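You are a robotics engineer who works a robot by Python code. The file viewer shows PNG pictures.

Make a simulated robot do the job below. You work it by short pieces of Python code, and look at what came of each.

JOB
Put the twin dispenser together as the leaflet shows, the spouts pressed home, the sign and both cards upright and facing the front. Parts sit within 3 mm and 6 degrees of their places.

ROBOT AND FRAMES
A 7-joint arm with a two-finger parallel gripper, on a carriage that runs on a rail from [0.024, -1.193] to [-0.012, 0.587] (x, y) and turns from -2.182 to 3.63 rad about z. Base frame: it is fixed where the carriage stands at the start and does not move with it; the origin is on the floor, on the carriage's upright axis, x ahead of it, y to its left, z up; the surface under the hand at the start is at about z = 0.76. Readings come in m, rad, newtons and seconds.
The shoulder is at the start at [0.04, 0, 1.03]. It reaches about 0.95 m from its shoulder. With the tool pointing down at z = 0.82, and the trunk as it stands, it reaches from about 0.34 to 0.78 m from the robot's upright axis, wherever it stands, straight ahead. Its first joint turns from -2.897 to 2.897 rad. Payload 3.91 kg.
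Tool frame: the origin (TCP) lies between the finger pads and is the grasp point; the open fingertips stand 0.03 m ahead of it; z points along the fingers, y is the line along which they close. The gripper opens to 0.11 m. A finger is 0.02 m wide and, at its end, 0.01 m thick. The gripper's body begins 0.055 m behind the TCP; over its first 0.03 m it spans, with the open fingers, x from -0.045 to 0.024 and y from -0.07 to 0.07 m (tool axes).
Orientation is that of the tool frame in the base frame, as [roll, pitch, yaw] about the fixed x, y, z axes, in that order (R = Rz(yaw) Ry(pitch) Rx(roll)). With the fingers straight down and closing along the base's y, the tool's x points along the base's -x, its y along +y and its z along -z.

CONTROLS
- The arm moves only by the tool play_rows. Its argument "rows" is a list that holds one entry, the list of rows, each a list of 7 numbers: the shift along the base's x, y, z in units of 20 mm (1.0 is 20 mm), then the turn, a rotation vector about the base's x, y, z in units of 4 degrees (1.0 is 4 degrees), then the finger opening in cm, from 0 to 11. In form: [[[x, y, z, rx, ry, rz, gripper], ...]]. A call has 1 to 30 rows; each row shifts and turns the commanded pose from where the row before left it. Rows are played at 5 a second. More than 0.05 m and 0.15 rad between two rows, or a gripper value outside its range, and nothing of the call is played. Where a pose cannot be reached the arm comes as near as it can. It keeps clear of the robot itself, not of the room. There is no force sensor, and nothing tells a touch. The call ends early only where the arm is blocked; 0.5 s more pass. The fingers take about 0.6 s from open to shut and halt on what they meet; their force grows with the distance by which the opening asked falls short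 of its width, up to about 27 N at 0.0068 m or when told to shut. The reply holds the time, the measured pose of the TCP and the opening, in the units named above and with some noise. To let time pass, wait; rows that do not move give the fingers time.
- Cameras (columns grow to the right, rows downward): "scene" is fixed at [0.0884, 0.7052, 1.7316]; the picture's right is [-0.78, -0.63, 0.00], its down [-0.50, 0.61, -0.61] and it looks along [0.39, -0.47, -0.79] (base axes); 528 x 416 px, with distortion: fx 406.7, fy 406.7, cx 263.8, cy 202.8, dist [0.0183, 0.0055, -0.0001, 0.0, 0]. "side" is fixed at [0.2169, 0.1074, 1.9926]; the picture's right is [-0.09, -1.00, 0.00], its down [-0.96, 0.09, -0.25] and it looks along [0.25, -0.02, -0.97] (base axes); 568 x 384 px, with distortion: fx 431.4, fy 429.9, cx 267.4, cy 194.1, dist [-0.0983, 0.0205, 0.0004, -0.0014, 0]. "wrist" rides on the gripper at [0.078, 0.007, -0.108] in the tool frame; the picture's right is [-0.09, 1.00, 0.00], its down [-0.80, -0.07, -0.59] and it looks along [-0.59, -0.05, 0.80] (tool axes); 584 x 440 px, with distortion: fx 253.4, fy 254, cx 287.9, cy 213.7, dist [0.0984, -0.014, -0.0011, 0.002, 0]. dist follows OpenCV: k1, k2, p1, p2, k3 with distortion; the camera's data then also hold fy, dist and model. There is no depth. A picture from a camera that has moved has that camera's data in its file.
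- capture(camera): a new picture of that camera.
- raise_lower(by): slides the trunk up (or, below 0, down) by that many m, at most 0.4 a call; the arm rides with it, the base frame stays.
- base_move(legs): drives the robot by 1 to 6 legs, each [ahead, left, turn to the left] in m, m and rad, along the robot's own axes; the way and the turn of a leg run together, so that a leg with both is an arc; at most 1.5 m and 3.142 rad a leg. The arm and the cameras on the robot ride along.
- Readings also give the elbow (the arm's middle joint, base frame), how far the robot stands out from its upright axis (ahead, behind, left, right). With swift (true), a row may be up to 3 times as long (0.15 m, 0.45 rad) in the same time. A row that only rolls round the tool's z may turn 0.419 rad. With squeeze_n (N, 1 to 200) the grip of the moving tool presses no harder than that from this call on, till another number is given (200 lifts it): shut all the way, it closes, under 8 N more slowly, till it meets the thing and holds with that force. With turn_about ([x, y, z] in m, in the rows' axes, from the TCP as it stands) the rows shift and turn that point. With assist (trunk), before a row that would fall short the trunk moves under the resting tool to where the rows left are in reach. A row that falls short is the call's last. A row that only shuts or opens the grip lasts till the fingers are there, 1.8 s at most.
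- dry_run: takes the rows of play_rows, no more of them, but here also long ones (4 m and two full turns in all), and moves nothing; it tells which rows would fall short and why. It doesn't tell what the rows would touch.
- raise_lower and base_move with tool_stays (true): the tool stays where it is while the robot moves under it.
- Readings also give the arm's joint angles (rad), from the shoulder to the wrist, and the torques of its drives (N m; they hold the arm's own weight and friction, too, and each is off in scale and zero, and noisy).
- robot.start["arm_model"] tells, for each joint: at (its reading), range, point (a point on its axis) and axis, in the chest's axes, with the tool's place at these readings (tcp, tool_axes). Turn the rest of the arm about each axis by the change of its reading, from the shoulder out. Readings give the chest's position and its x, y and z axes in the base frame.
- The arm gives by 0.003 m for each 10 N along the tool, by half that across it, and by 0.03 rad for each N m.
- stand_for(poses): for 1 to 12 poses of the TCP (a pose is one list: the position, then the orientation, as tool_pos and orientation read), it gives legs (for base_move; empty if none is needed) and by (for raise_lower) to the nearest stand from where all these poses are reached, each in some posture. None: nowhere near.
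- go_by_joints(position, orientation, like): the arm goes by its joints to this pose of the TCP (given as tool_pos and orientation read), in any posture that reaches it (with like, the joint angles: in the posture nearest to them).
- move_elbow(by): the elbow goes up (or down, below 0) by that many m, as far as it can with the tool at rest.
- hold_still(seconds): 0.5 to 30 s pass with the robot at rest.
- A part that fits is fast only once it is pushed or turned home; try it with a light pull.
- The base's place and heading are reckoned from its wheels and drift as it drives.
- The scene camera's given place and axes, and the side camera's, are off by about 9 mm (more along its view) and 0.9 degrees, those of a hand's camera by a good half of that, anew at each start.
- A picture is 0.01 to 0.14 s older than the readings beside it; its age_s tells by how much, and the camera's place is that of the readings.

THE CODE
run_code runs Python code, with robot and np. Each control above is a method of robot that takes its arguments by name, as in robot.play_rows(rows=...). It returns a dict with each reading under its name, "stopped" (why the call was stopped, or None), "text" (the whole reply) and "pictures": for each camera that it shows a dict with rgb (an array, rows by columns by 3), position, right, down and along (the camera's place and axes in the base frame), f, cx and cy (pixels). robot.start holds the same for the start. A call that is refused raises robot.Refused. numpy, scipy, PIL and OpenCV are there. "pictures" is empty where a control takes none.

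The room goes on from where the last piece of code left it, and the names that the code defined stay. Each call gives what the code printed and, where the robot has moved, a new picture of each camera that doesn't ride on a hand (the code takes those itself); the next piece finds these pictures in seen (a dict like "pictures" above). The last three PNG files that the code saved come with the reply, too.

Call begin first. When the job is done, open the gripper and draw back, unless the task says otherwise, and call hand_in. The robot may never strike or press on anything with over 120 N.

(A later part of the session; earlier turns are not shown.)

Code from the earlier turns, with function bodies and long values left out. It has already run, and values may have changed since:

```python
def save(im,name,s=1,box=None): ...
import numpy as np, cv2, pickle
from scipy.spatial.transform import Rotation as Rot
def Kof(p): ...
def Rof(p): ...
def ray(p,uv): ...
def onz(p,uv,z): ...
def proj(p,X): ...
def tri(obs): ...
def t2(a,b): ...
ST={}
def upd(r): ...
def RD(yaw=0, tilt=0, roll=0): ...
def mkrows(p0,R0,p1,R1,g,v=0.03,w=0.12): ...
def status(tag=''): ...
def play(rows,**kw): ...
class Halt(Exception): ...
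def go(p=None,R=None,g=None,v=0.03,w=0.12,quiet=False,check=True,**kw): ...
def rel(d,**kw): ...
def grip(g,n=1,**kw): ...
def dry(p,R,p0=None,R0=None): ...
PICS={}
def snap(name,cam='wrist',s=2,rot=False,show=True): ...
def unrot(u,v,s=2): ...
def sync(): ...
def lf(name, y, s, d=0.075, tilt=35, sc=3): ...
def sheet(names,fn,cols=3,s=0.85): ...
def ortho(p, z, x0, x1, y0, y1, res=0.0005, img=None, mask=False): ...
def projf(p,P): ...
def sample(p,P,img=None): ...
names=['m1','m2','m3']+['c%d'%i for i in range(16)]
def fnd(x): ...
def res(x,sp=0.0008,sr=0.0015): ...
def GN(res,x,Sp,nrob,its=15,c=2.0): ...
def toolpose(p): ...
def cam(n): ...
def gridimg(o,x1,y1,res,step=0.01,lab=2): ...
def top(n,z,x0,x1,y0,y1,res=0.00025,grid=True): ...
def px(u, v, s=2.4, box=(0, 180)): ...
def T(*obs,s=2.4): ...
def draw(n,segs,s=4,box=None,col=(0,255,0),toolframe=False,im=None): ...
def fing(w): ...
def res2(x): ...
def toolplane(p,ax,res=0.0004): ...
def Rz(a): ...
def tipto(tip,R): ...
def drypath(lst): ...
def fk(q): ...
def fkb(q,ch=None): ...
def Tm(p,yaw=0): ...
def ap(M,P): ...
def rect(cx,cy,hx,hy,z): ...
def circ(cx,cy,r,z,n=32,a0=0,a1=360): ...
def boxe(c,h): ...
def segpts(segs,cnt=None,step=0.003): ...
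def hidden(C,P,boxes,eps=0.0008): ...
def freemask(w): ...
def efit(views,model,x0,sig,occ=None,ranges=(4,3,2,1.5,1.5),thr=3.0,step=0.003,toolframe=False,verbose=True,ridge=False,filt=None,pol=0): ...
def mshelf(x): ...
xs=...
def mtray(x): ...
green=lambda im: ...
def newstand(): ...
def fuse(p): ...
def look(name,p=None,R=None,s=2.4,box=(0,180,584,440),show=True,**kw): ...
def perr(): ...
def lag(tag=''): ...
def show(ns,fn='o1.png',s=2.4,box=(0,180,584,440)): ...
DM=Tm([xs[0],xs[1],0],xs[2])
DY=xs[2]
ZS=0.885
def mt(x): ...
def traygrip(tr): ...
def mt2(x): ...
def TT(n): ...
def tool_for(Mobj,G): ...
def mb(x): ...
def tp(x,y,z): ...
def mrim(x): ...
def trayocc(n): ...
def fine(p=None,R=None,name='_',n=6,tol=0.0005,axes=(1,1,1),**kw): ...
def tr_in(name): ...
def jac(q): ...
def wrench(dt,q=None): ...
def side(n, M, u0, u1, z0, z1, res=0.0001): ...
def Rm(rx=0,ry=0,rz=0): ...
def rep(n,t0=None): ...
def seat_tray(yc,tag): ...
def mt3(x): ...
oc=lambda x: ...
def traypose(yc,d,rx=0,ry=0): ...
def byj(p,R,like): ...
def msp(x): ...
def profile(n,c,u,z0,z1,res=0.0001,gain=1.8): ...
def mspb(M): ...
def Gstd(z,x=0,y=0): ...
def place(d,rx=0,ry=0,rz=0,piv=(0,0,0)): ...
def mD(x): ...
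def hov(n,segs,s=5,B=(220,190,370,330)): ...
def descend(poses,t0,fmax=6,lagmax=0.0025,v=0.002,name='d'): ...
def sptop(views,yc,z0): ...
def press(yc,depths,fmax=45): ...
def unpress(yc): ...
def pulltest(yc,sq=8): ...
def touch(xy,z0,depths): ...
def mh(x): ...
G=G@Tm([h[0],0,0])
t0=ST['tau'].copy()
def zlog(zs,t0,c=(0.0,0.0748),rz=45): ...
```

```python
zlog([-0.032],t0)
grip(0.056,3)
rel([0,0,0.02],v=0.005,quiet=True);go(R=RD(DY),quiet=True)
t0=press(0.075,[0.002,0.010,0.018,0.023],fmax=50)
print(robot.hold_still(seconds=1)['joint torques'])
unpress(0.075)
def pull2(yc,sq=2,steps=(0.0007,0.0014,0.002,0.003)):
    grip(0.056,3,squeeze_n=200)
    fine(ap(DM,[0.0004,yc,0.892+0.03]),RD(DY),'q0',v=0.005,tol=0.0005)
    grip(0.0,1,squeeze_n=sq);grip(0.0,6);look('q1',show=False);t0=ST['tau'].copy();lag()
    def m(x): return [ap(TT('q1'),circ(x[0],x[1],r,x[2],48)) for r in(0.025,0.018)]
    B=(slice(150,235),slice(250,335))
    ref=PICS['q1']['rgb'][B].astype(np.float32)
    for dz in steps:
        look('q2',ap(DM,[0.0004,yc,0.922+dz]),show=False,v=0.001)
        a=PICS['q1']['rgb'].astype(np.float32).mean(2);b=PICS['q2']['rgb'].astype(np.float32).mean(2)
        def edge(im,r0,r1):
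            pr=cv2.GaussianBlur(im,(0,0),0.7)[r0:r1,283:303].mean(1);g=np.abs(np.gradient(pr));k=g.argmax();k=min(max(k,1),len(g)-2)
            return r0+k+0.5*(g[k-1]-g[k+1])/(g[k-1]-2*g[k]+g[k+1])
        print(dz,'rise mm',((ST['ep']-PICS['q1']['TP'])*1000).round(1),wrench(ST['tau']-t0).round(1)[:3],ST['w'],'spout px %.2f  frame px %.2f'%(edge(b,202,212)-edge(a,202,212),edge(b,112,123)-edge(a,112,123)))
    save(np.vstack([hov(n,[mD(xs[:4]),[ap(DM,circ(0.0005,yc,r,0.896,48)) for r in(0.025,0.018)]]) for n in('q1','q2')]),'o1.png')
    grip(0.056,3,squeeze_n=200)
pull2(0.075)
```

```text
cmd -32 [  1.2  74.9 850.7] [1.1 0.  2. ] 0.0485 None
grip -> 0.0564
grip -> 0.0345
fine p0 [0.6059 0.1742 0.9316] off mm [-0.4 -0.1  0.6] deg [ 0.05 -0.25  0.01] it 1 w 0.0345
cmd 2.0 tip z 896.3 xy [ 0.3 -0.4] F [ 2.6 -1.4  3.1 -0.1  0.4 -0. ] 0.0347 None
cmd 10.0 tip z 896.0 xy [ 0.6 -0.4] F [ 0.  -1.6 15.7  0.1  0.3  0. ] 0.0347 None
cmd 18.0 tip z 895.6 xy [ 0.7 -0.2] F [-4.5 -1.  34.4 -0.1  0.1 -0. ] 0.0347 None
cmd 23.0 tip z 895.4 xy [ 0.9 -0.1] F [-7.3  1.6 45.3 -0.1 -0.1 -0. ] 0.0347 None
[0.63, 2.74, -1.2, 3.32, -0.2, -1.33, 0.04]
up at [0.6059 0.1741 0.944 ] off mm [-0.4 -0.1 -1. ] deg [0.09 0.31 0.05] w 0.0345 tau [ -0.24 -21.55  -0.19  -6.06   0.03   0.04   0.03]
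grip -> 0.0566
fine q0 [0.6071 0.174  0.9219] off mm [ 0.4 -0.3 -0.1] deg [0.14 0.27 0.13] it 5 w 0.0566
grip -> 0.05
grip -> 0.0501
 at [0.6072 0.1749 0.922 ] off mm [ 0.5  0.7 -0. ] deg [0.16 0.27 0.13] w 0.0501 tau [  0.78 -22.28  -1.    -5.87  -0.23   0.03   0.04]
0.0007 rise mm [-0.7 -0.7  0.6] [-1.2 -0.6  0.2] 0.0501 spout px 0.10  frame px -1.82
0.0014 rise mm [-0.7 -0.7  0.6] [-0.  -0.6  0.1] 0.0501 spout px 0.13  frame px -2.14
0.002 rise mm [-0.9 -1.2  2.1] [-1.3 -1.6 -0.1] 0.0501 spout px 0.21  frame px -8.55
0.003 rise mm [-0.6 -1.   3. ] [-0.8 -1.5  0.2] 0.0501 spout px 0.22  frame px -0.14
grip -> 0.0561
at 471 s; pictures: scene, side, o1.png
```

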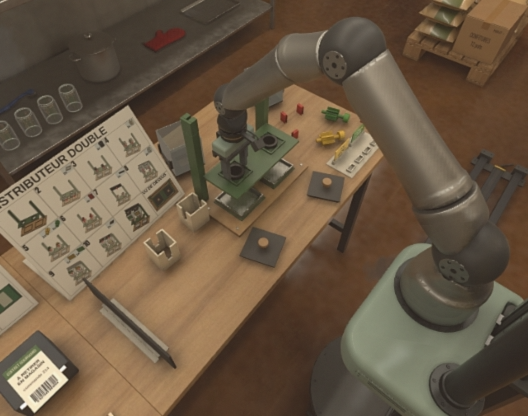

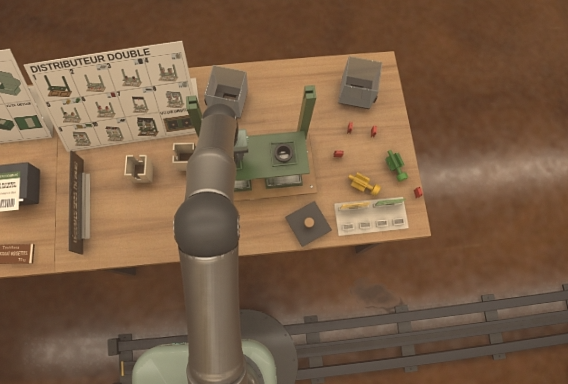

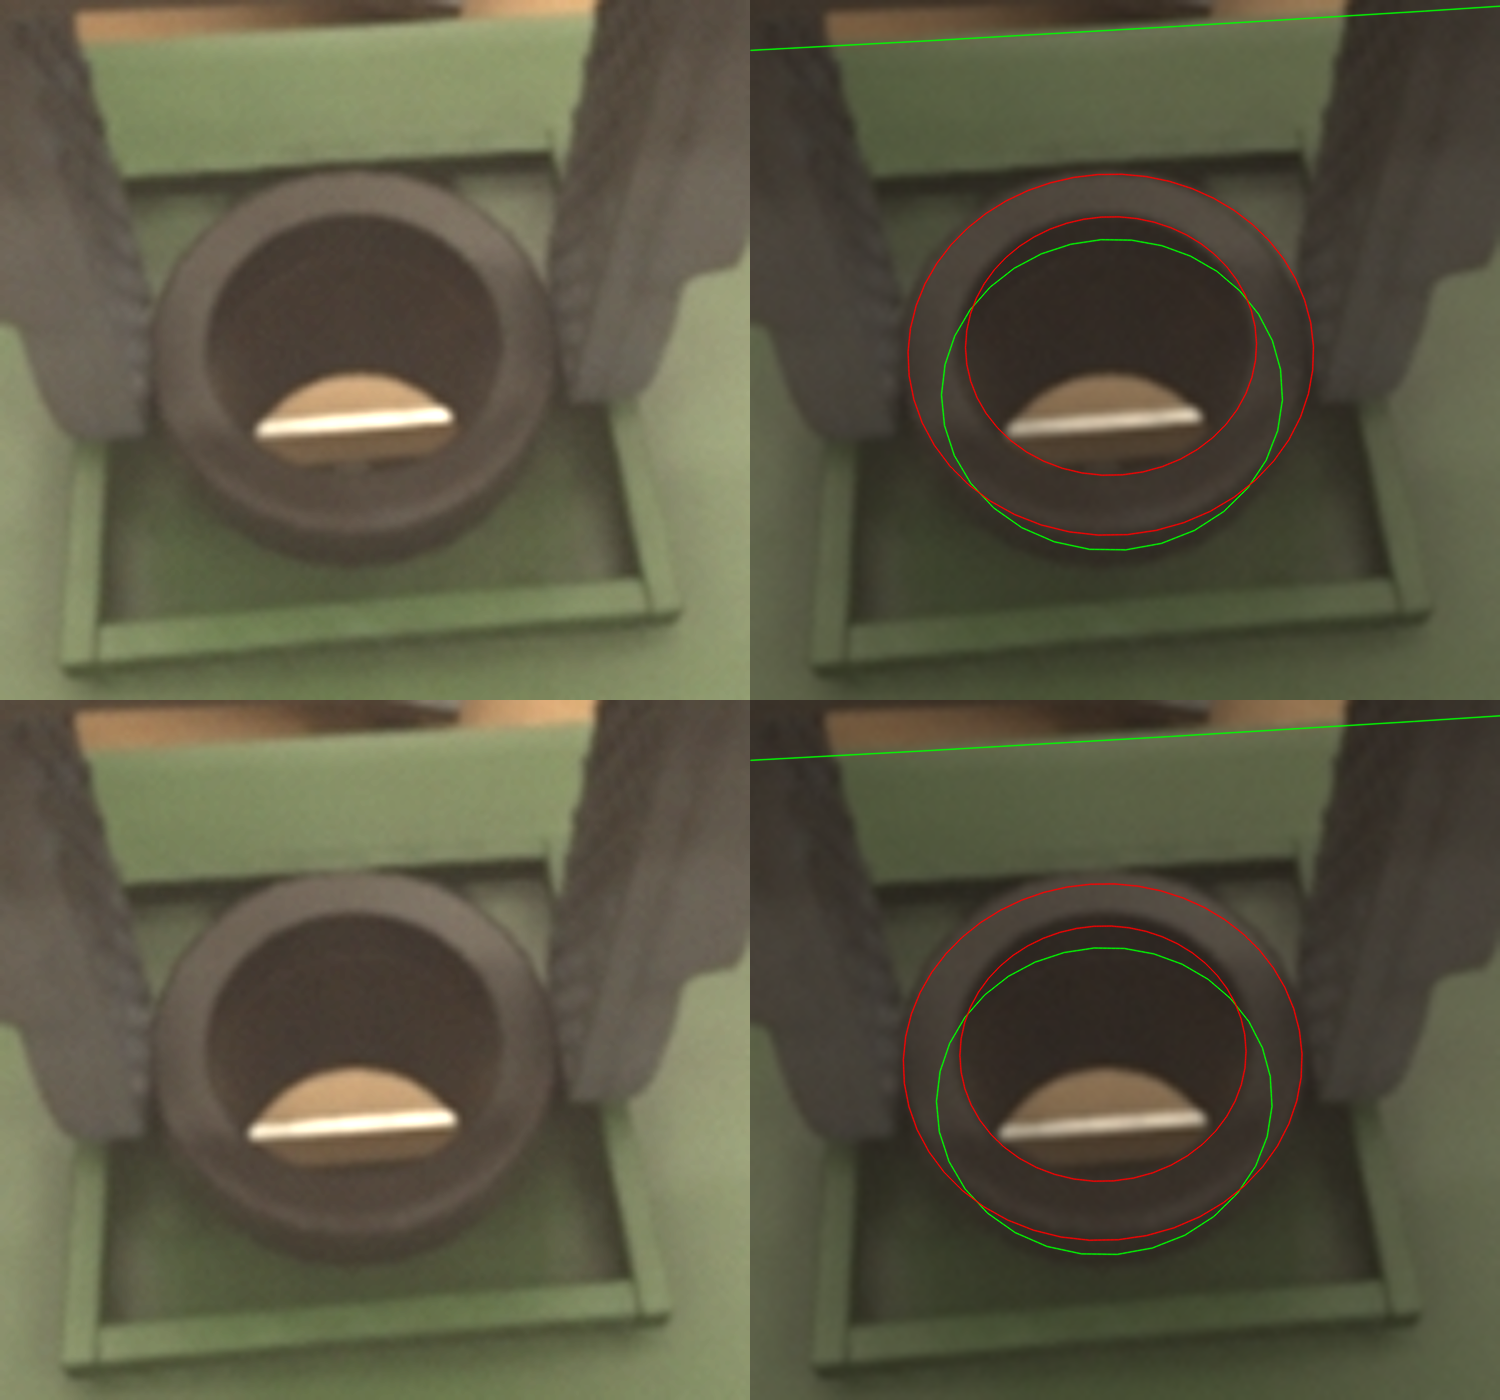

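```python
rel([0,0,0.03],v=0.01,quiet=True)
def mc(x): return [ap(DM,circ(x[0],s*0.075+x[1],x[3],x[2],48)) for s in(1,-1)]
efit(names+['t3'],mc,[0,0,0.885,0.0222],[.002,.002,.003,.001],ranges=(2,1.5,1,1))
def avg(n,k=6):
    ims=[robot.capture(camera='wrist')['pictures']['wrist']['rgb'].astype(np.float32) for _ in range(k)]
    PICS[n]['rgb']=np.clip(np.mean(ims,0),0,255).astype(np.uint8);return np.mean(ims,0)
look('u1',ap(DM,[0.035,0.075,0.94]),RD(DY,0),show=False,g=0.11);a=avg('u1')
def en(a,B,s,g=3.0):
    a=a[::-1,::-1][B[1]:B[3],B[0]:B[2]];return np.clip(cv2.resize(np.ascontiguousarray(a),None,fx=s,fy=s,interpolation=cv2.INTER_CUBIC)*g-40,0,255).astype(np.uint8)
save(en(a,(220,240,380,400),6),'o1.png')
save(np.hstack([en(PICS['c']['rgb'].astype(np.float32),(285,265,335,310),12,1.8),en(PICS['c']['rgb'].astype(np.float32),(235,335,295,380),12,1.8)]),'o2.png')
```

```text
fit [ 0.0001 -0.0001  0.8848  0.0222] n [69, 82, 67, 91, 83, 90, 84, 88, 83, 49, 64, 47, 46, 0, 43, 61, 63, 0, 26, 76] med px 0.23
at 473 s; pictures: scene, side, o1.png, o2.png
```

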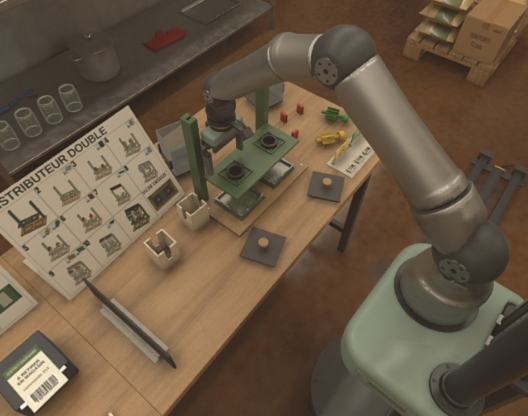

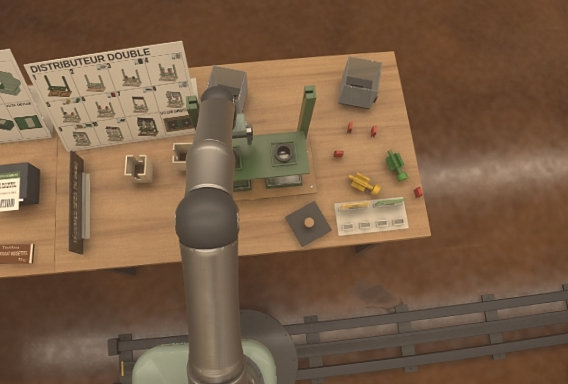

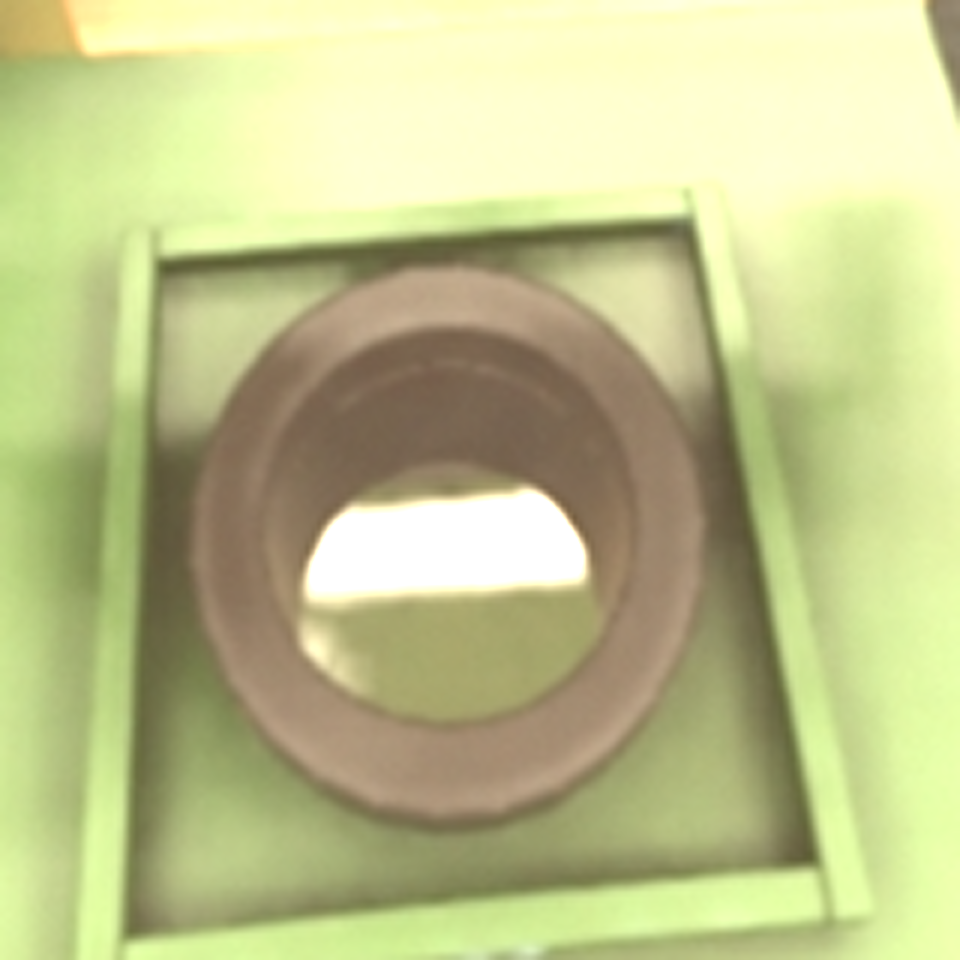

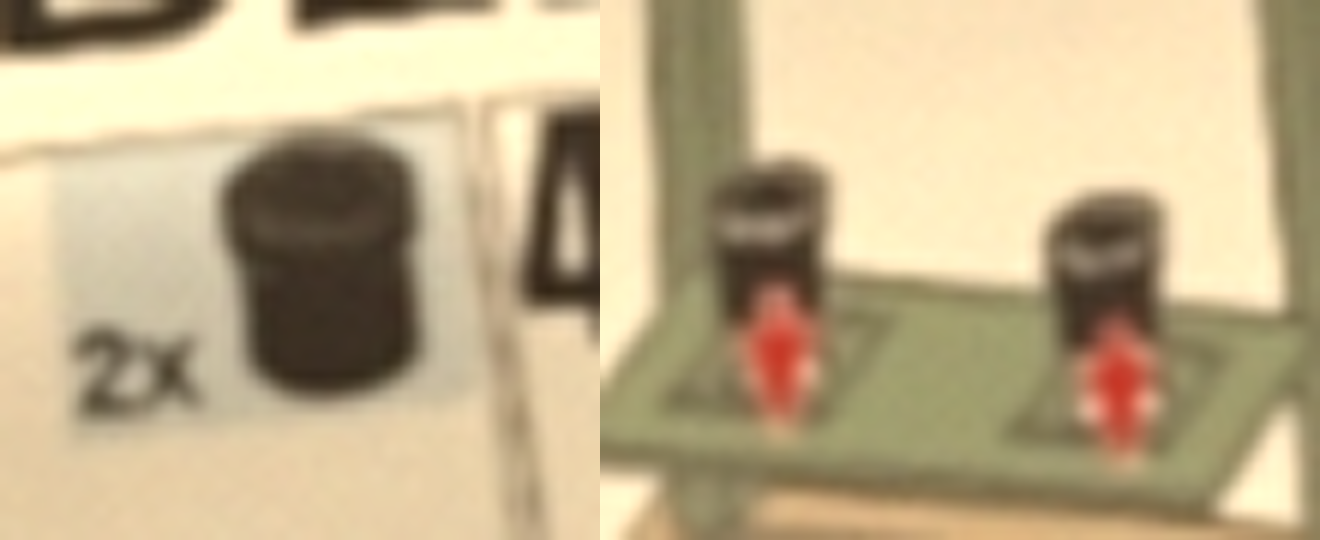

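```python
def twist(yc,a0,a1,pressd=0.008,step=15):
    c=ap(DM,[0.0003,yc,0.892+0.03])
    go(c+[0,0,0.025],g=0.056,quiet=True);go(R=RD(DY+a0),quiet=True)
    fine(c,RD(DY+a0),'q0',v=0.005,tol=0.0005)
    grip(0.0,1,squeeze_n=200);look('q1',show=False);t0=ST['tau'].copy()
    def mv(p,R,w=0.05):
        r=play(mkrows(ST['cp'],ST['cR'],p,R,ST['g'],0.002,w));ST['cp']=np.array(p);ST['cR']=R;return r
    mv(c-[0,0,pressd],ST['cR'])
    for a in np.arange(a0,a1+np.sign(a1-a0),step*np.sign(a1-a0)):
        r=mv(ST['cp'],RD(DY+a));upd(robot.hold_still(seconds=0.5))
        print(a,wrench(ST['tau']-t0).round(2),'t7',ST['tau'][6],'z',ST['pos'][2],'yaw lag',np.degrees(Rot.from_matrix(ST['R']@ST['cR'].T).as_rotvec()[2]).round(1),ST['w'],r['stopped'])
        if abs(ST['tau'][6])>0.8: break
    for dz in(0,0.0015,0.003):
        mv(c+[0,0,dz],ST['cR']);look('q2',show=False);print('pull',dz,(ST['ep'][2]*1000).round(1),wrench(ST['tau']-t0).round(1)[:3])
    mv(c-[0,0,0.001],ST['cR']);grip(0.056,3);rel([0,0,0.026],v=0.01,quiet=True)
twist(0.075,90,-90)
```

```text
fine q0 [0.607  0.1738 0.9219] off mm [ 0.4 -0.4 -0.1] deg [ 0.18  0.07 -0.09] it 5 w 0.0561
grip -> 0.049
90 [-2.31 -0.59 17.52  0.04  0.12  0.02] t7 0.07 z 0.9223 yaw lag 0.1 0.049 None
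75 [-1.88 -5.75 16.82  0.33  0.02  0.57] t7 0.56 z 0.9215 yaw lag 1.0 0.0495 None
60 [-2.72 -1.31 14.27  0.16  0.27  0.4 ] t7 0.4 z 0.9215 yaw lag 0.7 0.0495 None
45 [-2.61 -2.91 14.71  0.19 -0.    0.43] t7 0.41 z 0.9216 yaw lag 0.6 0.0495 None
30 [-3.76 -2.39 14.71  0.26 -0.21  0.59] t7 0.55 z 0.9198 yaw lag 1.0 0.0495 None
15 [-4.12  0.17 11.85  0.06 -0.16  0.22] t7 0.14 z 0.9198 yaw lag 0.2 0.0495 None
0 [-2.74 -0.1  11.82  0.18 -0.37  0.34] t7 0.23 z 0.9198 yaw lag 0.5 0.0495 None
-15 [ 0.78 -0.6  13.26 -0.08 -0.19  0.42] t7 0.3 z 0.9215 yaw lag 0.6 0.0495 None
-30 [-1.18  3.03 11.57  0.41 -0.23  0.45] t7 0.28 z 0.9206 yaw lag 0.8 0.0495 None
-45 [-0.23  0.32 11.25 -0.01 -0.34  0.57] t7 0.41 z 0.9215 yaw lag 0.9 0.0495 None
-60 [-1.31  2.59 11.16  0.13 -0.4   0.63] t7 0.42 z 0.9216 yaw lag 0.5 0.0495 None
-75 [-0.5   0.87 10.06  0.25 -0.21  0.64] t7 0.43 z 0.9216 yaw lag 0.9 0.0495 None
-90 [ 1.34  3.18 12.02  0.29 -0.08  0.66] t7 0.42 z 0.9216 yaw lag 0.9 0.0495 None
pull 0 922.7 [-0.3  3.6 -2. ]
pull 0.0015 924.1 [ 0.1  3.6 -2. ]
pull 0.003 925.5 [ 0.7  3.7 -2.2]
grip -> 0.0565
at 518 s; pictures: scene, side
```

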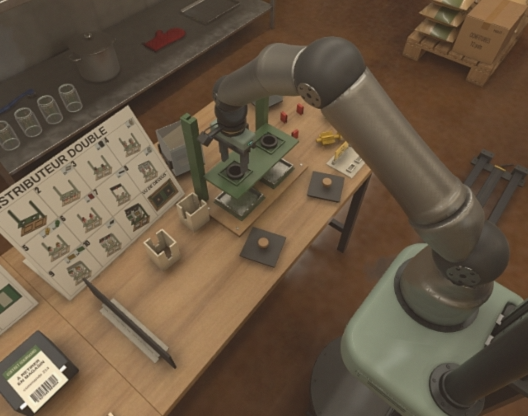

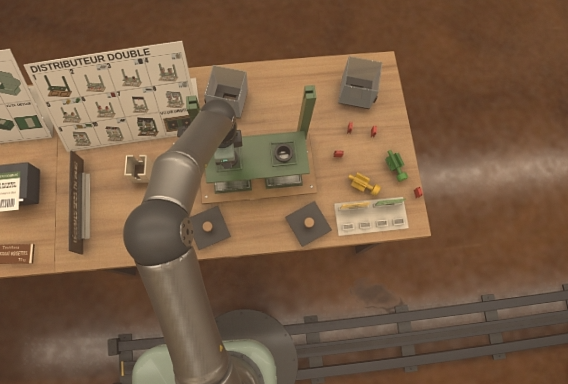

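```python
twist(0.075,90,-90,pressd=0.011,step=20)
go(R=RD(DY),quiet=True);status()
```

```text
fine q0 [0.6069 0.1745 0.9219] off mm [ 0.2  0.2 -0.1] deg [-0.09  0.11 -0.06] it 1 w 0.0565
grip -> 0.0492
90 [-3.89  0.64 23.01  0.01 -0.29  0.  ] t7 0.02 z 0.9202 yaw lag -0.1 0.0495 None
70 [-6.86 -4.23 23.71  0.29 -0.44  0.33] t7 0.3 z 0.9222 yaw lag 0.5 0.049 None
50 [-2.67 -3.49 23.72  0.67  0.19  0.88] t7 0.8 z 0.9208 yaw lag 1.4 0.049 None
30 [-13.82  -7.36  23.14   0.33  -0.48   1.21] t7 1.12 z 0.9211 yaw lag 1.9 0.048 None
pull 0 920.6 [-7.  -9.3 -1.7]
pull 0.0015 921.2 [-5.2 -8.9 -5.7]
pull 0.003 921.4 [-7.5 -7.3 -5.6]
grip -> 0.0543
 pos [0.6063 0.1747 0.9459] err mm [-0.3  0.4 -1.1] deg [ 0.   0.1 -0.2] w 0.0556 q [ 0.03  0.76 -0.02  1.59  0.02  0.79 -0.08] stop None
at 545 s; pictures: scene, side
```

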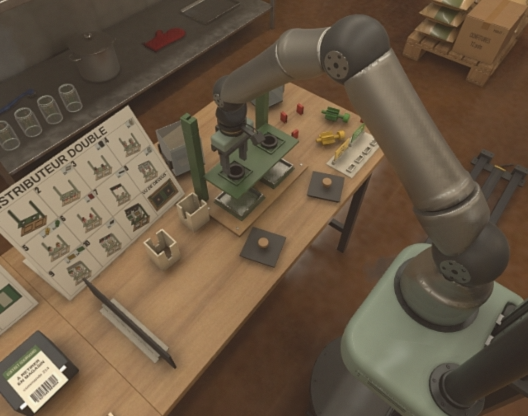

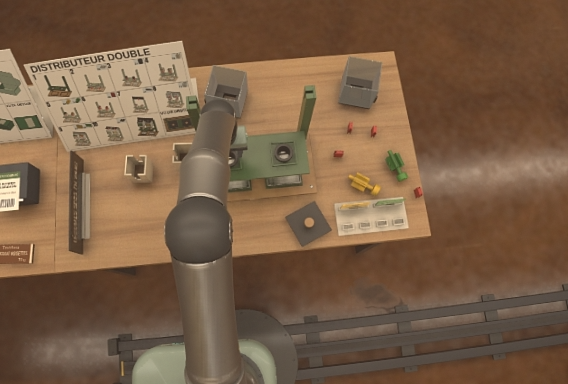

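```python
pull2(0.075,sq=3,steps=(0.001,0.002,0.003))
```

```text
grip -> 0.0556
fine q0 [0.6063 0.1744 0.9221] off mm [-0.5  0.1  0.1] deg [ 0.    0.19 -0.07] it 0 w 0.0556
grip -> 0.0487
grip -> 0.0487
 at [0.6065 0.1742 0.9221] off mm [-0.2 -0.1  0.1] deg [-0.09  0.08 -0.06] w 0.0487 tau [ -0.28 -21.3   -0.46  -4.59   0.07   0.56   0.02]
0.001 rise mm [-0.  0. -0.] [ 0.1 -1.2 -2.6] 0.0487 spout px -0.01  frame px 0.05
0.002 rise mm [-0.5  0.1 -0.3] [-1.2 -1.  -4.5] 0.0487 spout px 0.00  frame px 0.09
0.003 rise mm [-0.7 -0.2  1.3] [-2.4 -2.9 -4.7] 0.0486 spout px -0.45  frame px 0.50
grip -> 0.0564
at 554 s; pictures: scene, side, o1.png
```

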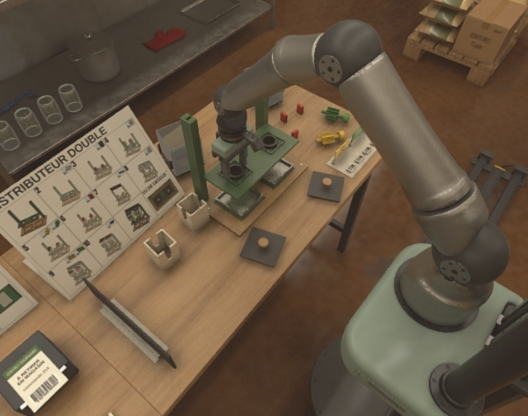

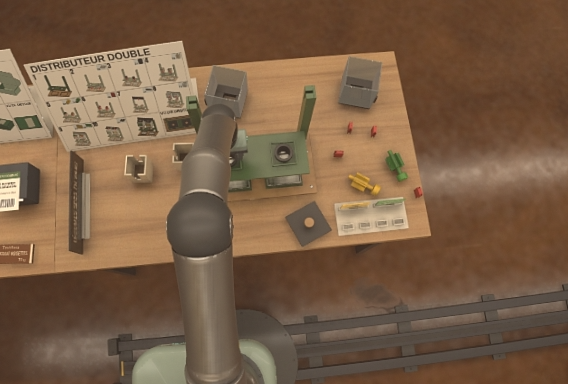

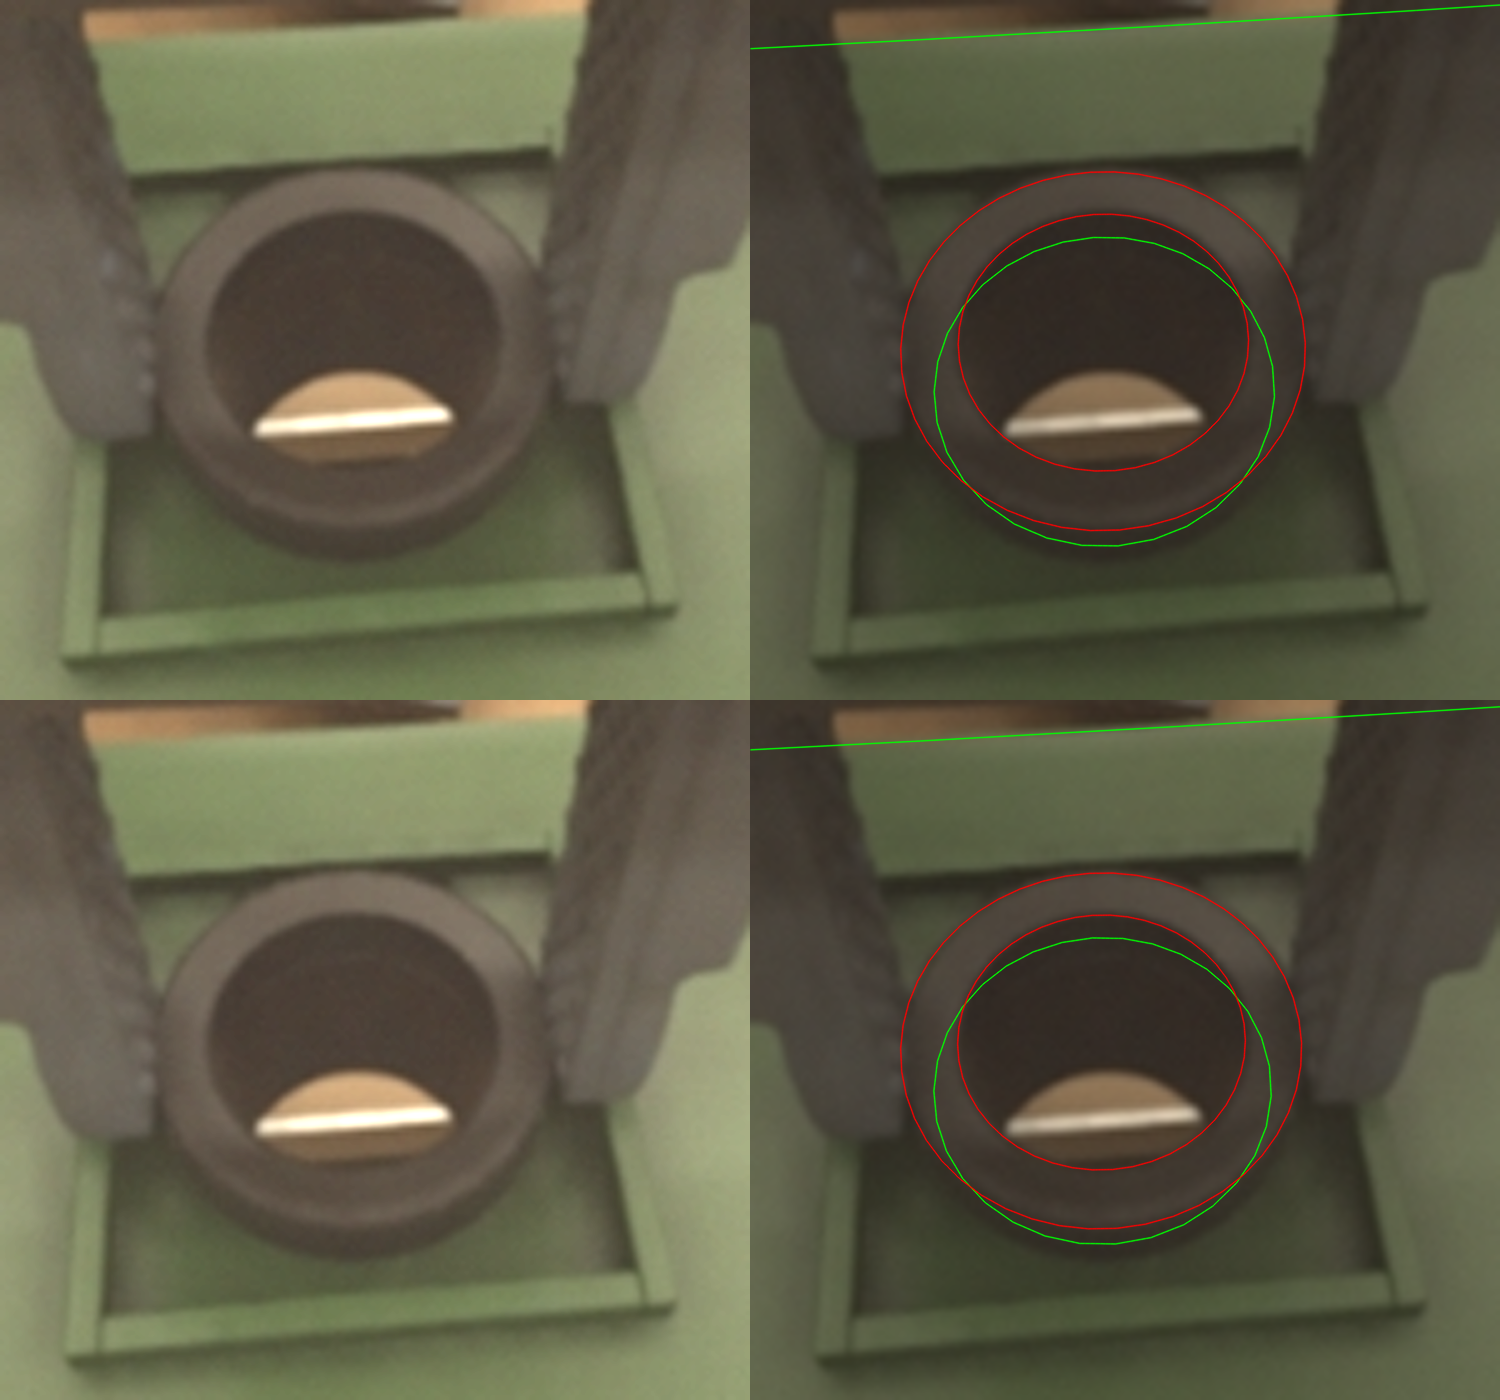

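```python
rel([0,0,0.026],v=0.01,quiet=True)
def mv(p,R=None,v=0.002,w=0.05):
    R=ST['cR'] if R is None else R
    r=play(mkrows(ST['cp'],ST['cR'],p,R,ST['g'],v,w));ST['cp']=np.array(p);ST['cR']=R;return r
def hunt(yc,angles):
    c=ap(DM,[0.0003,yc,0.8918+0.03])
    go(c+[0,0,0.028],g=0.056,quiet=True);go(R=RD(DY+angles[0]),quiet=True)
    fine(c,RD(DY+angles[0]),'q0',v=0.005,tol=0.0005)
    grip(0.0,1,squeeze_n=200);found=False
    for a in angles:
        mv(c+[0,0,0.0015]);mv(c+[0,0,0.0015],RD(DY+a));upd(robot.hold_still(seconds=0.5));t0=ST['tau'].copy()
        mv(c-[0,0,0.012],v=0.003);upd(robot.hold_still(seconds=0.7));Fp=wrench(ST['tau']-t0);zp=ST['pos'][2]
        mv(c+[0,0,0.002],v=0.003);upd(robot.hold_still(seconds=0.5));Fu=wrench(ST['tau']-t0)
        print(a,'press %.1f z %.4f | pull'%(Fp[2],zp),Fu[:3].round(1),'z %.4f'%ST['pos'][2],ST['w'])
        if Fu[2]<-2.5: found=True;break
    mv(c-[0,0,0.001]);grip(0.056,3);rel([0,0,0.028],v=0.01,quiet=True)
    return found
found=hunt(-0.075,list(range(70,-111,-12)))
```

```text
fine q0 [0.6095 0.0242 0.9212] off mm [ 0.1 -0.2 -0.6] deg [ 0.2  -0.07  0.04] it 5 w 0.0564
grip -> 0.0487
70 press 22.6 z 0.9219 | pull [-0.3  1.1 -0.9] z 0.9216 0.0487
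58 press 23.2 z 0.9208 | pull [-0.3 -0.1  0.1] z 0.9219 0.0486
46 press 21.2 z 0.9209 | pull [-3.3 -1.4  0.2] z 0.9247 0.0486
34 press 20.9 z 0.9204 | pull [-0.7  0.1  0.3] z 0.9254 0.0483
22 press 22.3 z 0.9212 | pull [-1.  -2.2 -1.7] z 0.9237 0.0483
10 press 23.1 z 0.9219 | pull [-3.8 -1.3  0.9] z 0.9240 0.0483
-2 press 22.9 z 0.9207 | pull [-1.3  0.6  0.7] z 0.9246 0.0483
-14 press 24.9 z 0.9218 | pull [-2.   2.1 -0.5] z 0.9246 0.0483
-26 press 21.1 z 0.9206 | pull [ 1.5  1.4 -0.1] z 0.9243 0.0482
-38 press 24.6 z 0.9216 | pull [-1.1  0.3  0.2] z 0.9243 0.0482
-50 press 23.0 z 0.9204 | pull [-0.8  0.5  0.9] z 0.9247 0.0482
-62 press 20.5 z 0.9206 | pull [-1.   0.2  0.7] z 0.9241 0.0482
-74 press 20.2 z 0.9208 | pull [-0.3  0.6 -0.5] z 0.9255 0.0479
-86 press 22.1 z 0.9212 | pull [-1.4  3.3  1.2] z 0.9252 0.0479
-98 press 24.0 z 0.9207 | pull [-3.2  0.2  0.9] z 0.9239 0.0479
-110 press 20.7 z 0.9198 | pull [ 0.5 -0.3  0.3] z 0.9242 0.0479
grip -> 0.0558
at 667 s; pictures: scene, side
```

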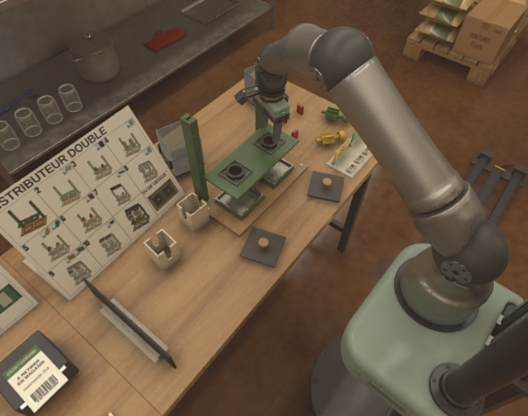

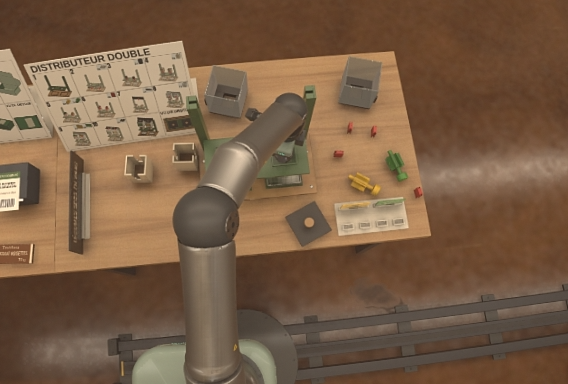

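```python
def hunt(yc,angles,depth=0.013):
    c=ap(DM,[0.0003,yc,0.8918+0.03])
    go(c+[0,0,0.028],g=0.056,quiet=True);go(R=RD(DY+angles[0]),quiet=True)
    fine(c,RD(DY+angles[0]),'q0',v=0.005,tol=0.0005);tf=ST['tau'].copy()
    grip(0.0,1,squeeze_n=200);found=False
    for i,a in enumerate(angles):
        mv(c+[0,0,0.002]);mv(c+[0,0,0.002],RD(DY+a));look('h',show=False);t0=ST['tau'].copy();z0=ST['ep'][2]
        if i==0: print('first lift',wrench(t0-tf).round(1)[:3])
        mv(c-[0,0,depth],v=0.003);look('h',show=False);Fp=wrench(ST['tau']-t0);pp=ap(np.linalg.inv(DM),ST['ep'])
        mv(c+[0,0,0.002],v=0.003);look('h',show=False);Fu=wrench(ST['tau']-t0)
        print(a,'z0 %.4f press %.1f'%(z0,Fp[2]),(pp*1000).round(1),'| pull',Fu[:3].round(1),'z %.4f'%ST['ep'][2],ST['w'])
        if Fu[2]<-2.5 or ST['ep'][2]<z0-0.0015: found=True;break
    mv(c-[0,0,0.0]);grip(0.056,3);rel([0,0,0.028],v=0.01,quiet=True)
    return found
found=hunt(-0.075,list(range(60,-121,-12)))
```

```text
fine q0 [0.6092 0.0239 0.9231] off mm [-0.2 -0.4  1.3] deg [ 0.11 -0.02  0.12] it 5 w 0.0558
grip -> 0.0489
first lift [ 0.7 -3.5 -1.2]
60 z0 0.9235 press 24.5 [  1.3 -76.6 921. ] | pull [-0.7  3.5  1.4] z 0.9246 0.0491
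48 z0 0.9237 press 23.5 [  1.2 -76.7 920.7] | pull [ 0.5 -0.3  0.2] z 0.9242 0.0491
36 z0 0.9236 press 23.2 [  0.5 -75.9 920.3] | pull [ 3.   0.1 -0. ] z 0.9256 0.0491
24 z0 0.9253 press 25.3 [  1.2 -76.4 920.5] | pull [-0.  -0.2  0.2] z 0.9242 0.0491
12 z0 0.9240 press 23.2 [  0.4 -76.  920.6] | pull [ 0.5 -1.4 -0.1] z 0.9239 0.0491
0 z0 0.9238 press 23.4 [  0.4 -75.9 920.7] | pull [ 0.9  2.  -0.5] z 0.9235 0.0491
-12 z0 0.9243 press 27.7 [ -0.9 -76.2 920.6] | pull [-0.4 -0.   0.7] z 0.9250 0.0491
-24 z0 0.9250 press 24.9 [ -0.2 -75.  920.9] | pull [-1.5  0.8 -0.8] z 0.9243 0.0491
-36 z0 0.9248 press 26.3 [ -0.  -75.6 920.7] | pull [-1.   1.8 -1.5] z 0.9234 0.0491
-48 z0 0.9245 press 24.6 [  0.9 -74.7 920.7] | pull [ 1.4  0.3 -0.9] z 0.9242 0.0491
-60 z0 0.9239 press 25.0 [ -0.1 -74.4 920.7] | pull [ 0.1 -0.2 -1. ] z 0.9249 0.0491
-72 z0 0.9237 press 22.7 [  0.4 -74.8 920.6] | pull [-1.2  0.1  0.7] z 0.9250 0.0491
-84 z0 0.9237 press 24.8 [  0.7 -74.4 920.6] | pull [ 1.  -0.7 -1. ] z 0.9248 0.0491
-96 z0 0.9239 press 25.6 [ -0.1 -75.  920. ] | pull [-3.2 -0.9  0.7] z 0.9242 0.0491
-108 z0 0.9248 press 22.4 [  0.4 -74.5 920.3] | pull [ 0.6 -0.6 -1.1] z 0.9252 0.0491
-120 z0 0.9246 press 23.4 [  0.6 -74.3 920.2] | pull [ 0.5 -0.6 -1.5] z 0.9247 0.0491
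grip -> 0.0563
at 774 s; pictures: scene, side
```

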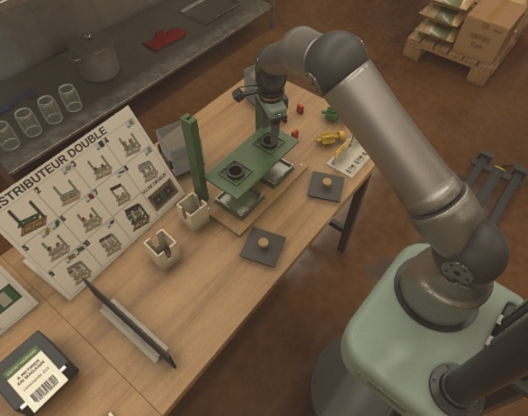

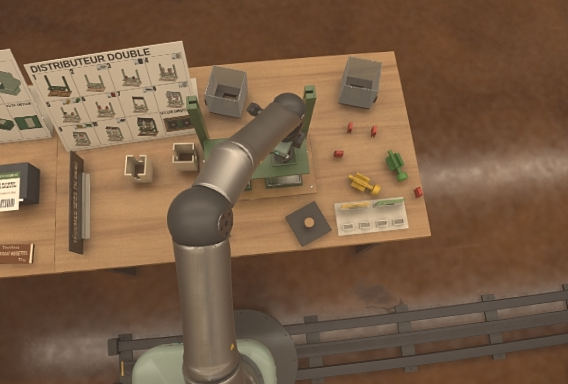

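```python
def toptwist(yc,a0,a1,depth=0.014,step=15):
    c=ap(DM,[0.0003,yc,0.896+0.03])
    go(c+[0,0,0.02],quiet=True);go(R=RD(DY+a0),g=0.034,quiet=True)
    fine(c+[0,0,0.004],RD(DY+a0),'q0',v=0.005,tol=0.0006);t0=ST['tau'].copy()
    mv(c-[0,0,depth],v=0.003)
    for a in np.arange(a0,a1-1,-step):
        r=mv(ST['cp'],RD(DY+a));look('h',show=False)
        print(a,wrench(ST['tau']-t0).round(1)[:3],'t7',ST['tau'][6],(ap(np.linalg.inv(DM),ST['ep'])*1000).round(1),ST['w'],r['stopped'])
        if abs(ST['tau'][6])>0.95 or r['stopped']: break
    mv(c+[0,0,0.02],v=0.003);go(R=RD(DY),quiet=True)
toptwist(-0.075,60,-120)
pull2(-0.075,sq=2,steps=(0.001,0.002,0.003))
```

```text
fine q0 [0.6091 0.0239 0.9301] off mm [-0.3 -0.4  0.1] deg [ 0.2   0.09 -0.06] it 0 w 0.0342
60 [-9.2  1.2 30.1] t7 0.06 [  0.  -75.6 925.2] 0.0342 None
45 [-7.1  0.9 29. ] t7 0.14 [  0.1 -76.2 925.3] 0.0346 None
30 [-9.8 -0.8 28.9] t7 0.16 [ -0.6 -76.6 925.3] 0.0344 None
15 [-9.3  0.5 28.9] t7 0.17 [ -0.2 -76.6 925.2] 0.0342 None
0 [-7.4  0.5 26.8] t7 0.16 [ -0.5 -76.7 925.6] 0.0342 None
-15 [-7.8  1.3 28.3] t7 0.16 [ -1.2 -76.4 925.5] 0.0341 None
-30 [-7.8  1.8 28.6] t7 0.17 [ -0.6 -76.8 925.6] 0.0345 None
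-45 [-7.2 -0.4 26.9] t7 0.17 [ -1.1 -76.8 925.7] 0.0342 None
-60 [-9.9  1.1 27.3] t7 0.19 [ -0.7 -76.  925.8] 0.0344 None
-75 [-7.3  3.5 26. ] t7 0.18 [ -0.4 -77.2 925.9] 0.0349 None
-90 [-5.  -1.2 28.4] t7 0.17 [ -0.4 -77.5 926. ] 0.0345 None
-105 [-4.7 -0.1 25.8] t7 0.16 [ -0.5 -77.3 925.8] 0.0346 None
-120 [-5.4 -3.6 25.3] t7 0.16 [ -2.6 -79.  926.1] 0.0344 None
grip -> 0.056
fine q0 [0.6091 0.0245 0.9219] off mm [-0.4  0.2 -0.1] deg [-0.13  0.01 -0.08] it 3 w 0.0562
grip -> 0.0485
grip -> 0.0485
 at [0.6089 0.0246 0.9214] off mm [-0.6  0.3 -0.6] deg [0.06 0.01 0.27] w 0.0485 tau [ -0.18 -23.43  -0.84  -6.35   0.04   0.     0.06]
0.001 rise mm [ 0.   0.  -0.1] [-0.2  0.3  0.4] 0.0485 spout px 0.01  frame px 0.48
0.002 rise mm [-0.1  0.1 -0.4] [-1.6  0.2 -2.1] 0.0485 spout px 0.05  frame px 2.46
0.003 rise mm [0.6 0.  0.8] [-0.6  0.1 -4.2] 0.0484 spout px -0.19  frame px -1.02
grip -> 0.0556
at 826 s; pictures: scene, side, o1.png
```

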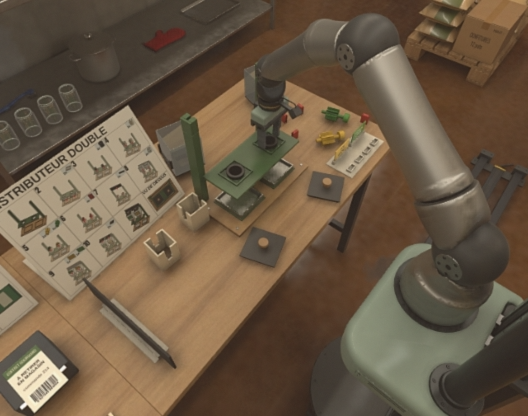

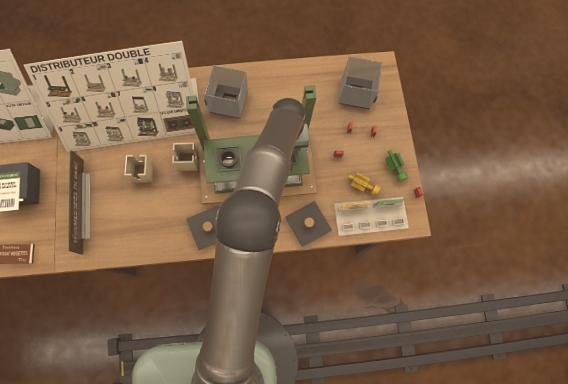

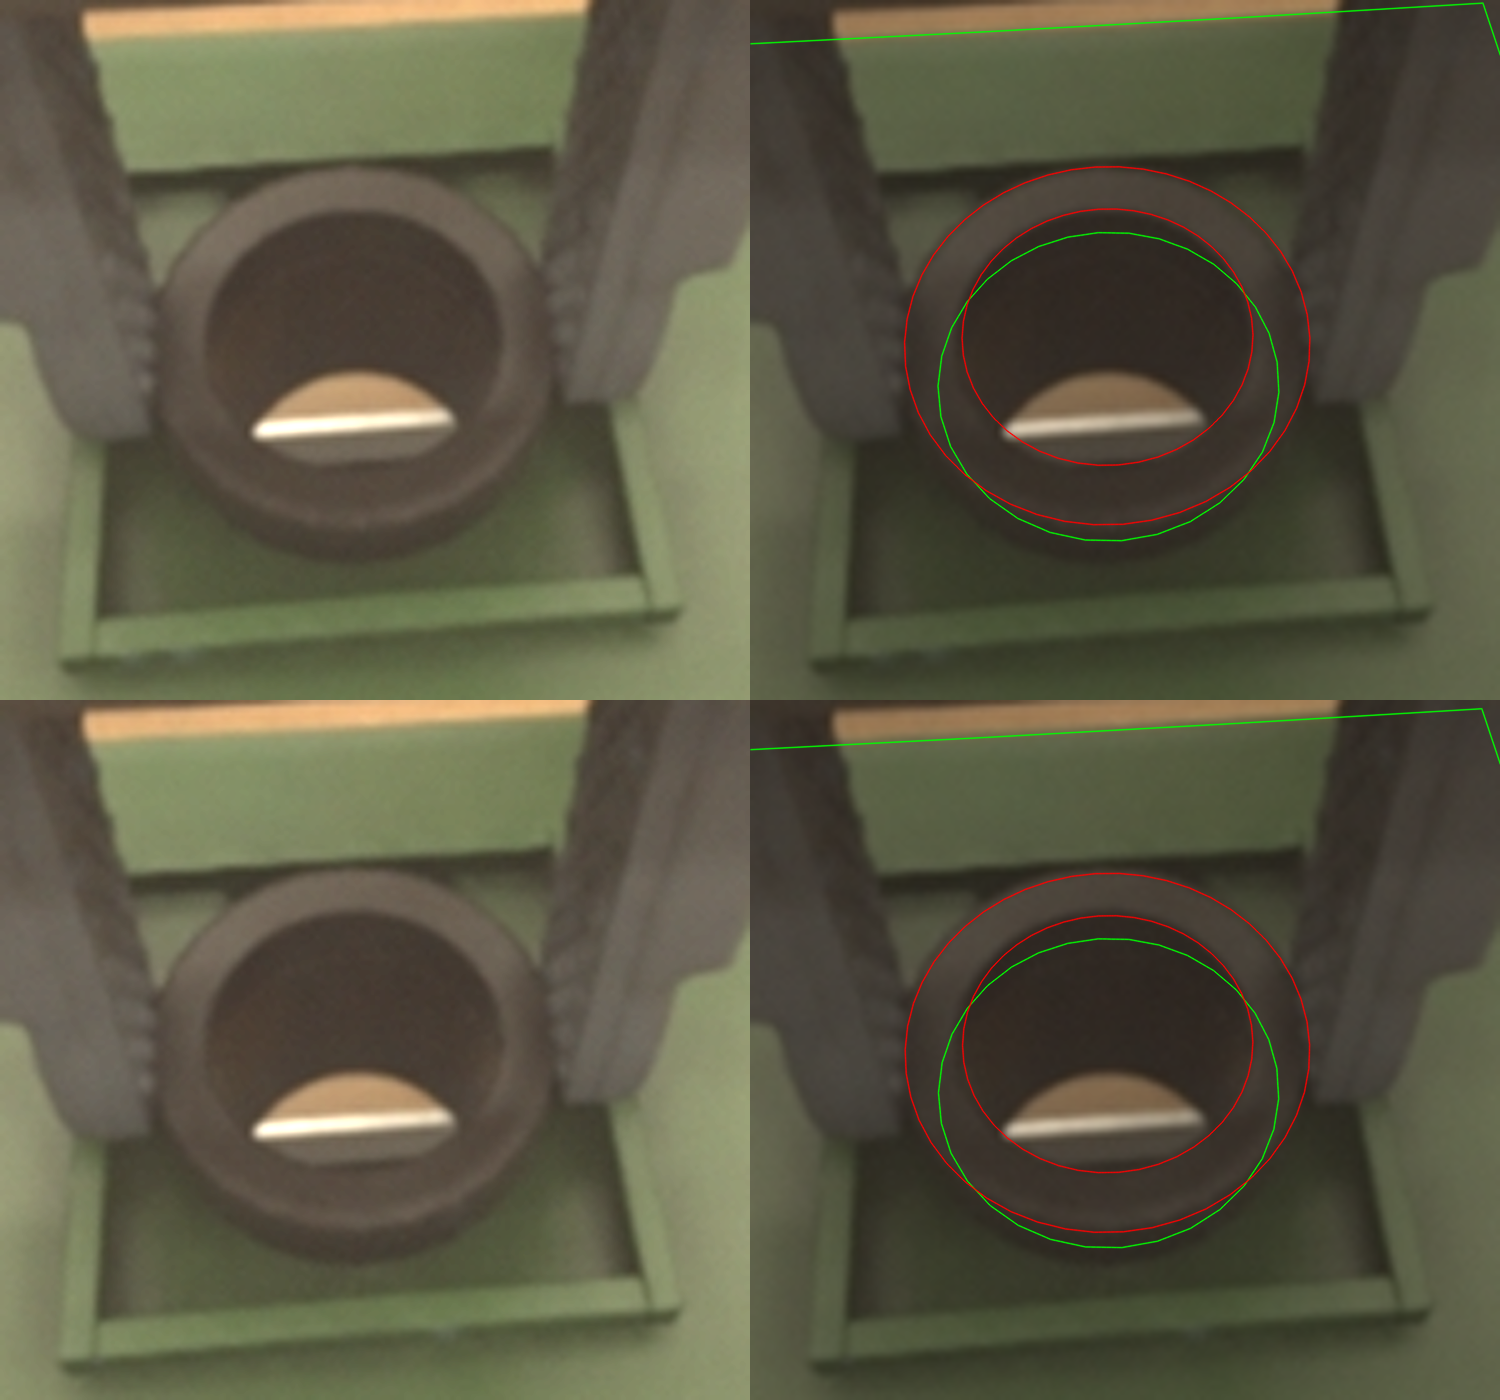

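```python
for yc in(-0.075,0.075):
    rel([0,0,0.025],v=0.01,quiet=True);go(ap(DM,[0,yc,0.95]),quiet=True)
    press(yc,[0.002,0.012,0.02],fmax=50);unpress(yc)
    pull2(yc,sq=2,steps=(0.001,0.0022))
rel([0,0,0.025],v=0.01,quiet=True)
```

```text
grip -> 0.0336
fine p0 [0.6092 0.0248 0.9314] off mm [0.1 0.5 0.4] deg [0.05 0.01 0.24] it 2 w 0.0336
cmd 2.0 tip z 896.0 xy [-0.3  0.5] F [ 2.1 -0.8  2.   0.2  0.5  0.1] 0.0336 None
cmd 12.0 tip z 895.7 xy [0.4 0.4] F [-3.2  1.1 20.3 -0.1  0.1 -0. ] 0.0336 None
cmd 20.0 tip z 894.9 xy [ 0.7 -0.3] F [-8.5  3.9 36.5  0.   0.1  0. ] 0.0336 None
up at [0.6087 0.0245 0.9454] off mm [-0.4  0.2  0.4] deg [-0.04 -0.01 -0.21] w 0.0335 tau [ -0.35 -22.46  -0.74  -6.47  -0.01   0.     0.04]
grip -> 0.0554
fine q0 [0.6095 0.0241 0.9218] off mm [-0.  -0.2 -0.2] deg [ 0.01  0.02 -0.23] it 1 w 0.0554
grip -> 0.0487
grip -> 0.0487
 at [0.61   0.0233 0.922 ] off mm [ 0.5 -1.  -0. ] deg [0.06 0.02 0.09] w 0.0487 tau [ -0.37 -23.38  -0.81  -6.36   0.     0.03   0.02]
0.001 rise mm [-0.8  1.3  1.4] [-1.1  0.5  0.4] 0.0487 spout px 0.02  frame px 1.50
0.0022 rise mm [-1.7  2.1  2. ] [-0.9  0.4  0.3] 0.0487 spout px 0.01  frame px 2.89
grip -> 0.0553
grip -> 0.0334
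fine p0 [0.6063 0.1737 0.9304] off mm [-0.  -0.6 -0.6] deg [-0.02 -0.    0.1 ] it 1 w 0.0334
cmd 2.0 tip z 896.4 xy [ 0.3 -1.6] F [ 1.1  0.6  2.1 -0.1  0.3 -0. ] 0.0334 None
cmd 12.0 tip z 895.6 xy [ 0.8 -1.6] F [-4.1  0.4 23.3  0.  -0.  -0. ] 0.0334 None
cmd 20.0 tip z 894.9 xy [ 1.  -1.7] F [-8.2  1.3 42.6 -0.2 -0.1 -0.1] 0.0334 None
up at [0.6068 0.1735 0.9449] off mm [ 0.5 -0.8 -0.1] deg [0.04 0.04 0.16] w 0.0334 tau [ -0.25 -21.13  -0.77  -6.35   0.02   0.02   0.01]
grip -> 0.0554
fine q0 [0.6068 0.1737 0.9214] off mm [ 0.1 -0.6 -0.6] deg [-0.02  0.06  0.18] it 5 w 0.0554
grip -> 0.0486
grip -> 0.0486
 at [0.6067 0.1743 0.9222] off mm [-0.  -0.   0.2] deg [-0.01  0.01  0.14] w 0.0486 tau [ -0.31 -22.01  -0.89  -6.05   0.     0.05   0.03]
0.001 rise mm [-1.  -0.9  0.6] [ 0.1 -0.   0. ] 0.0486 spout px 0.03  frame px 1.11
0.0022 rise mm [-0.1  0.1  2.2] [ 1.4  0.1 -0.7] 0.0486 spout px 0.06  frame px 5.49
grip -> 0.0555
at 881 s; pictures: scene, side, o1.png
```

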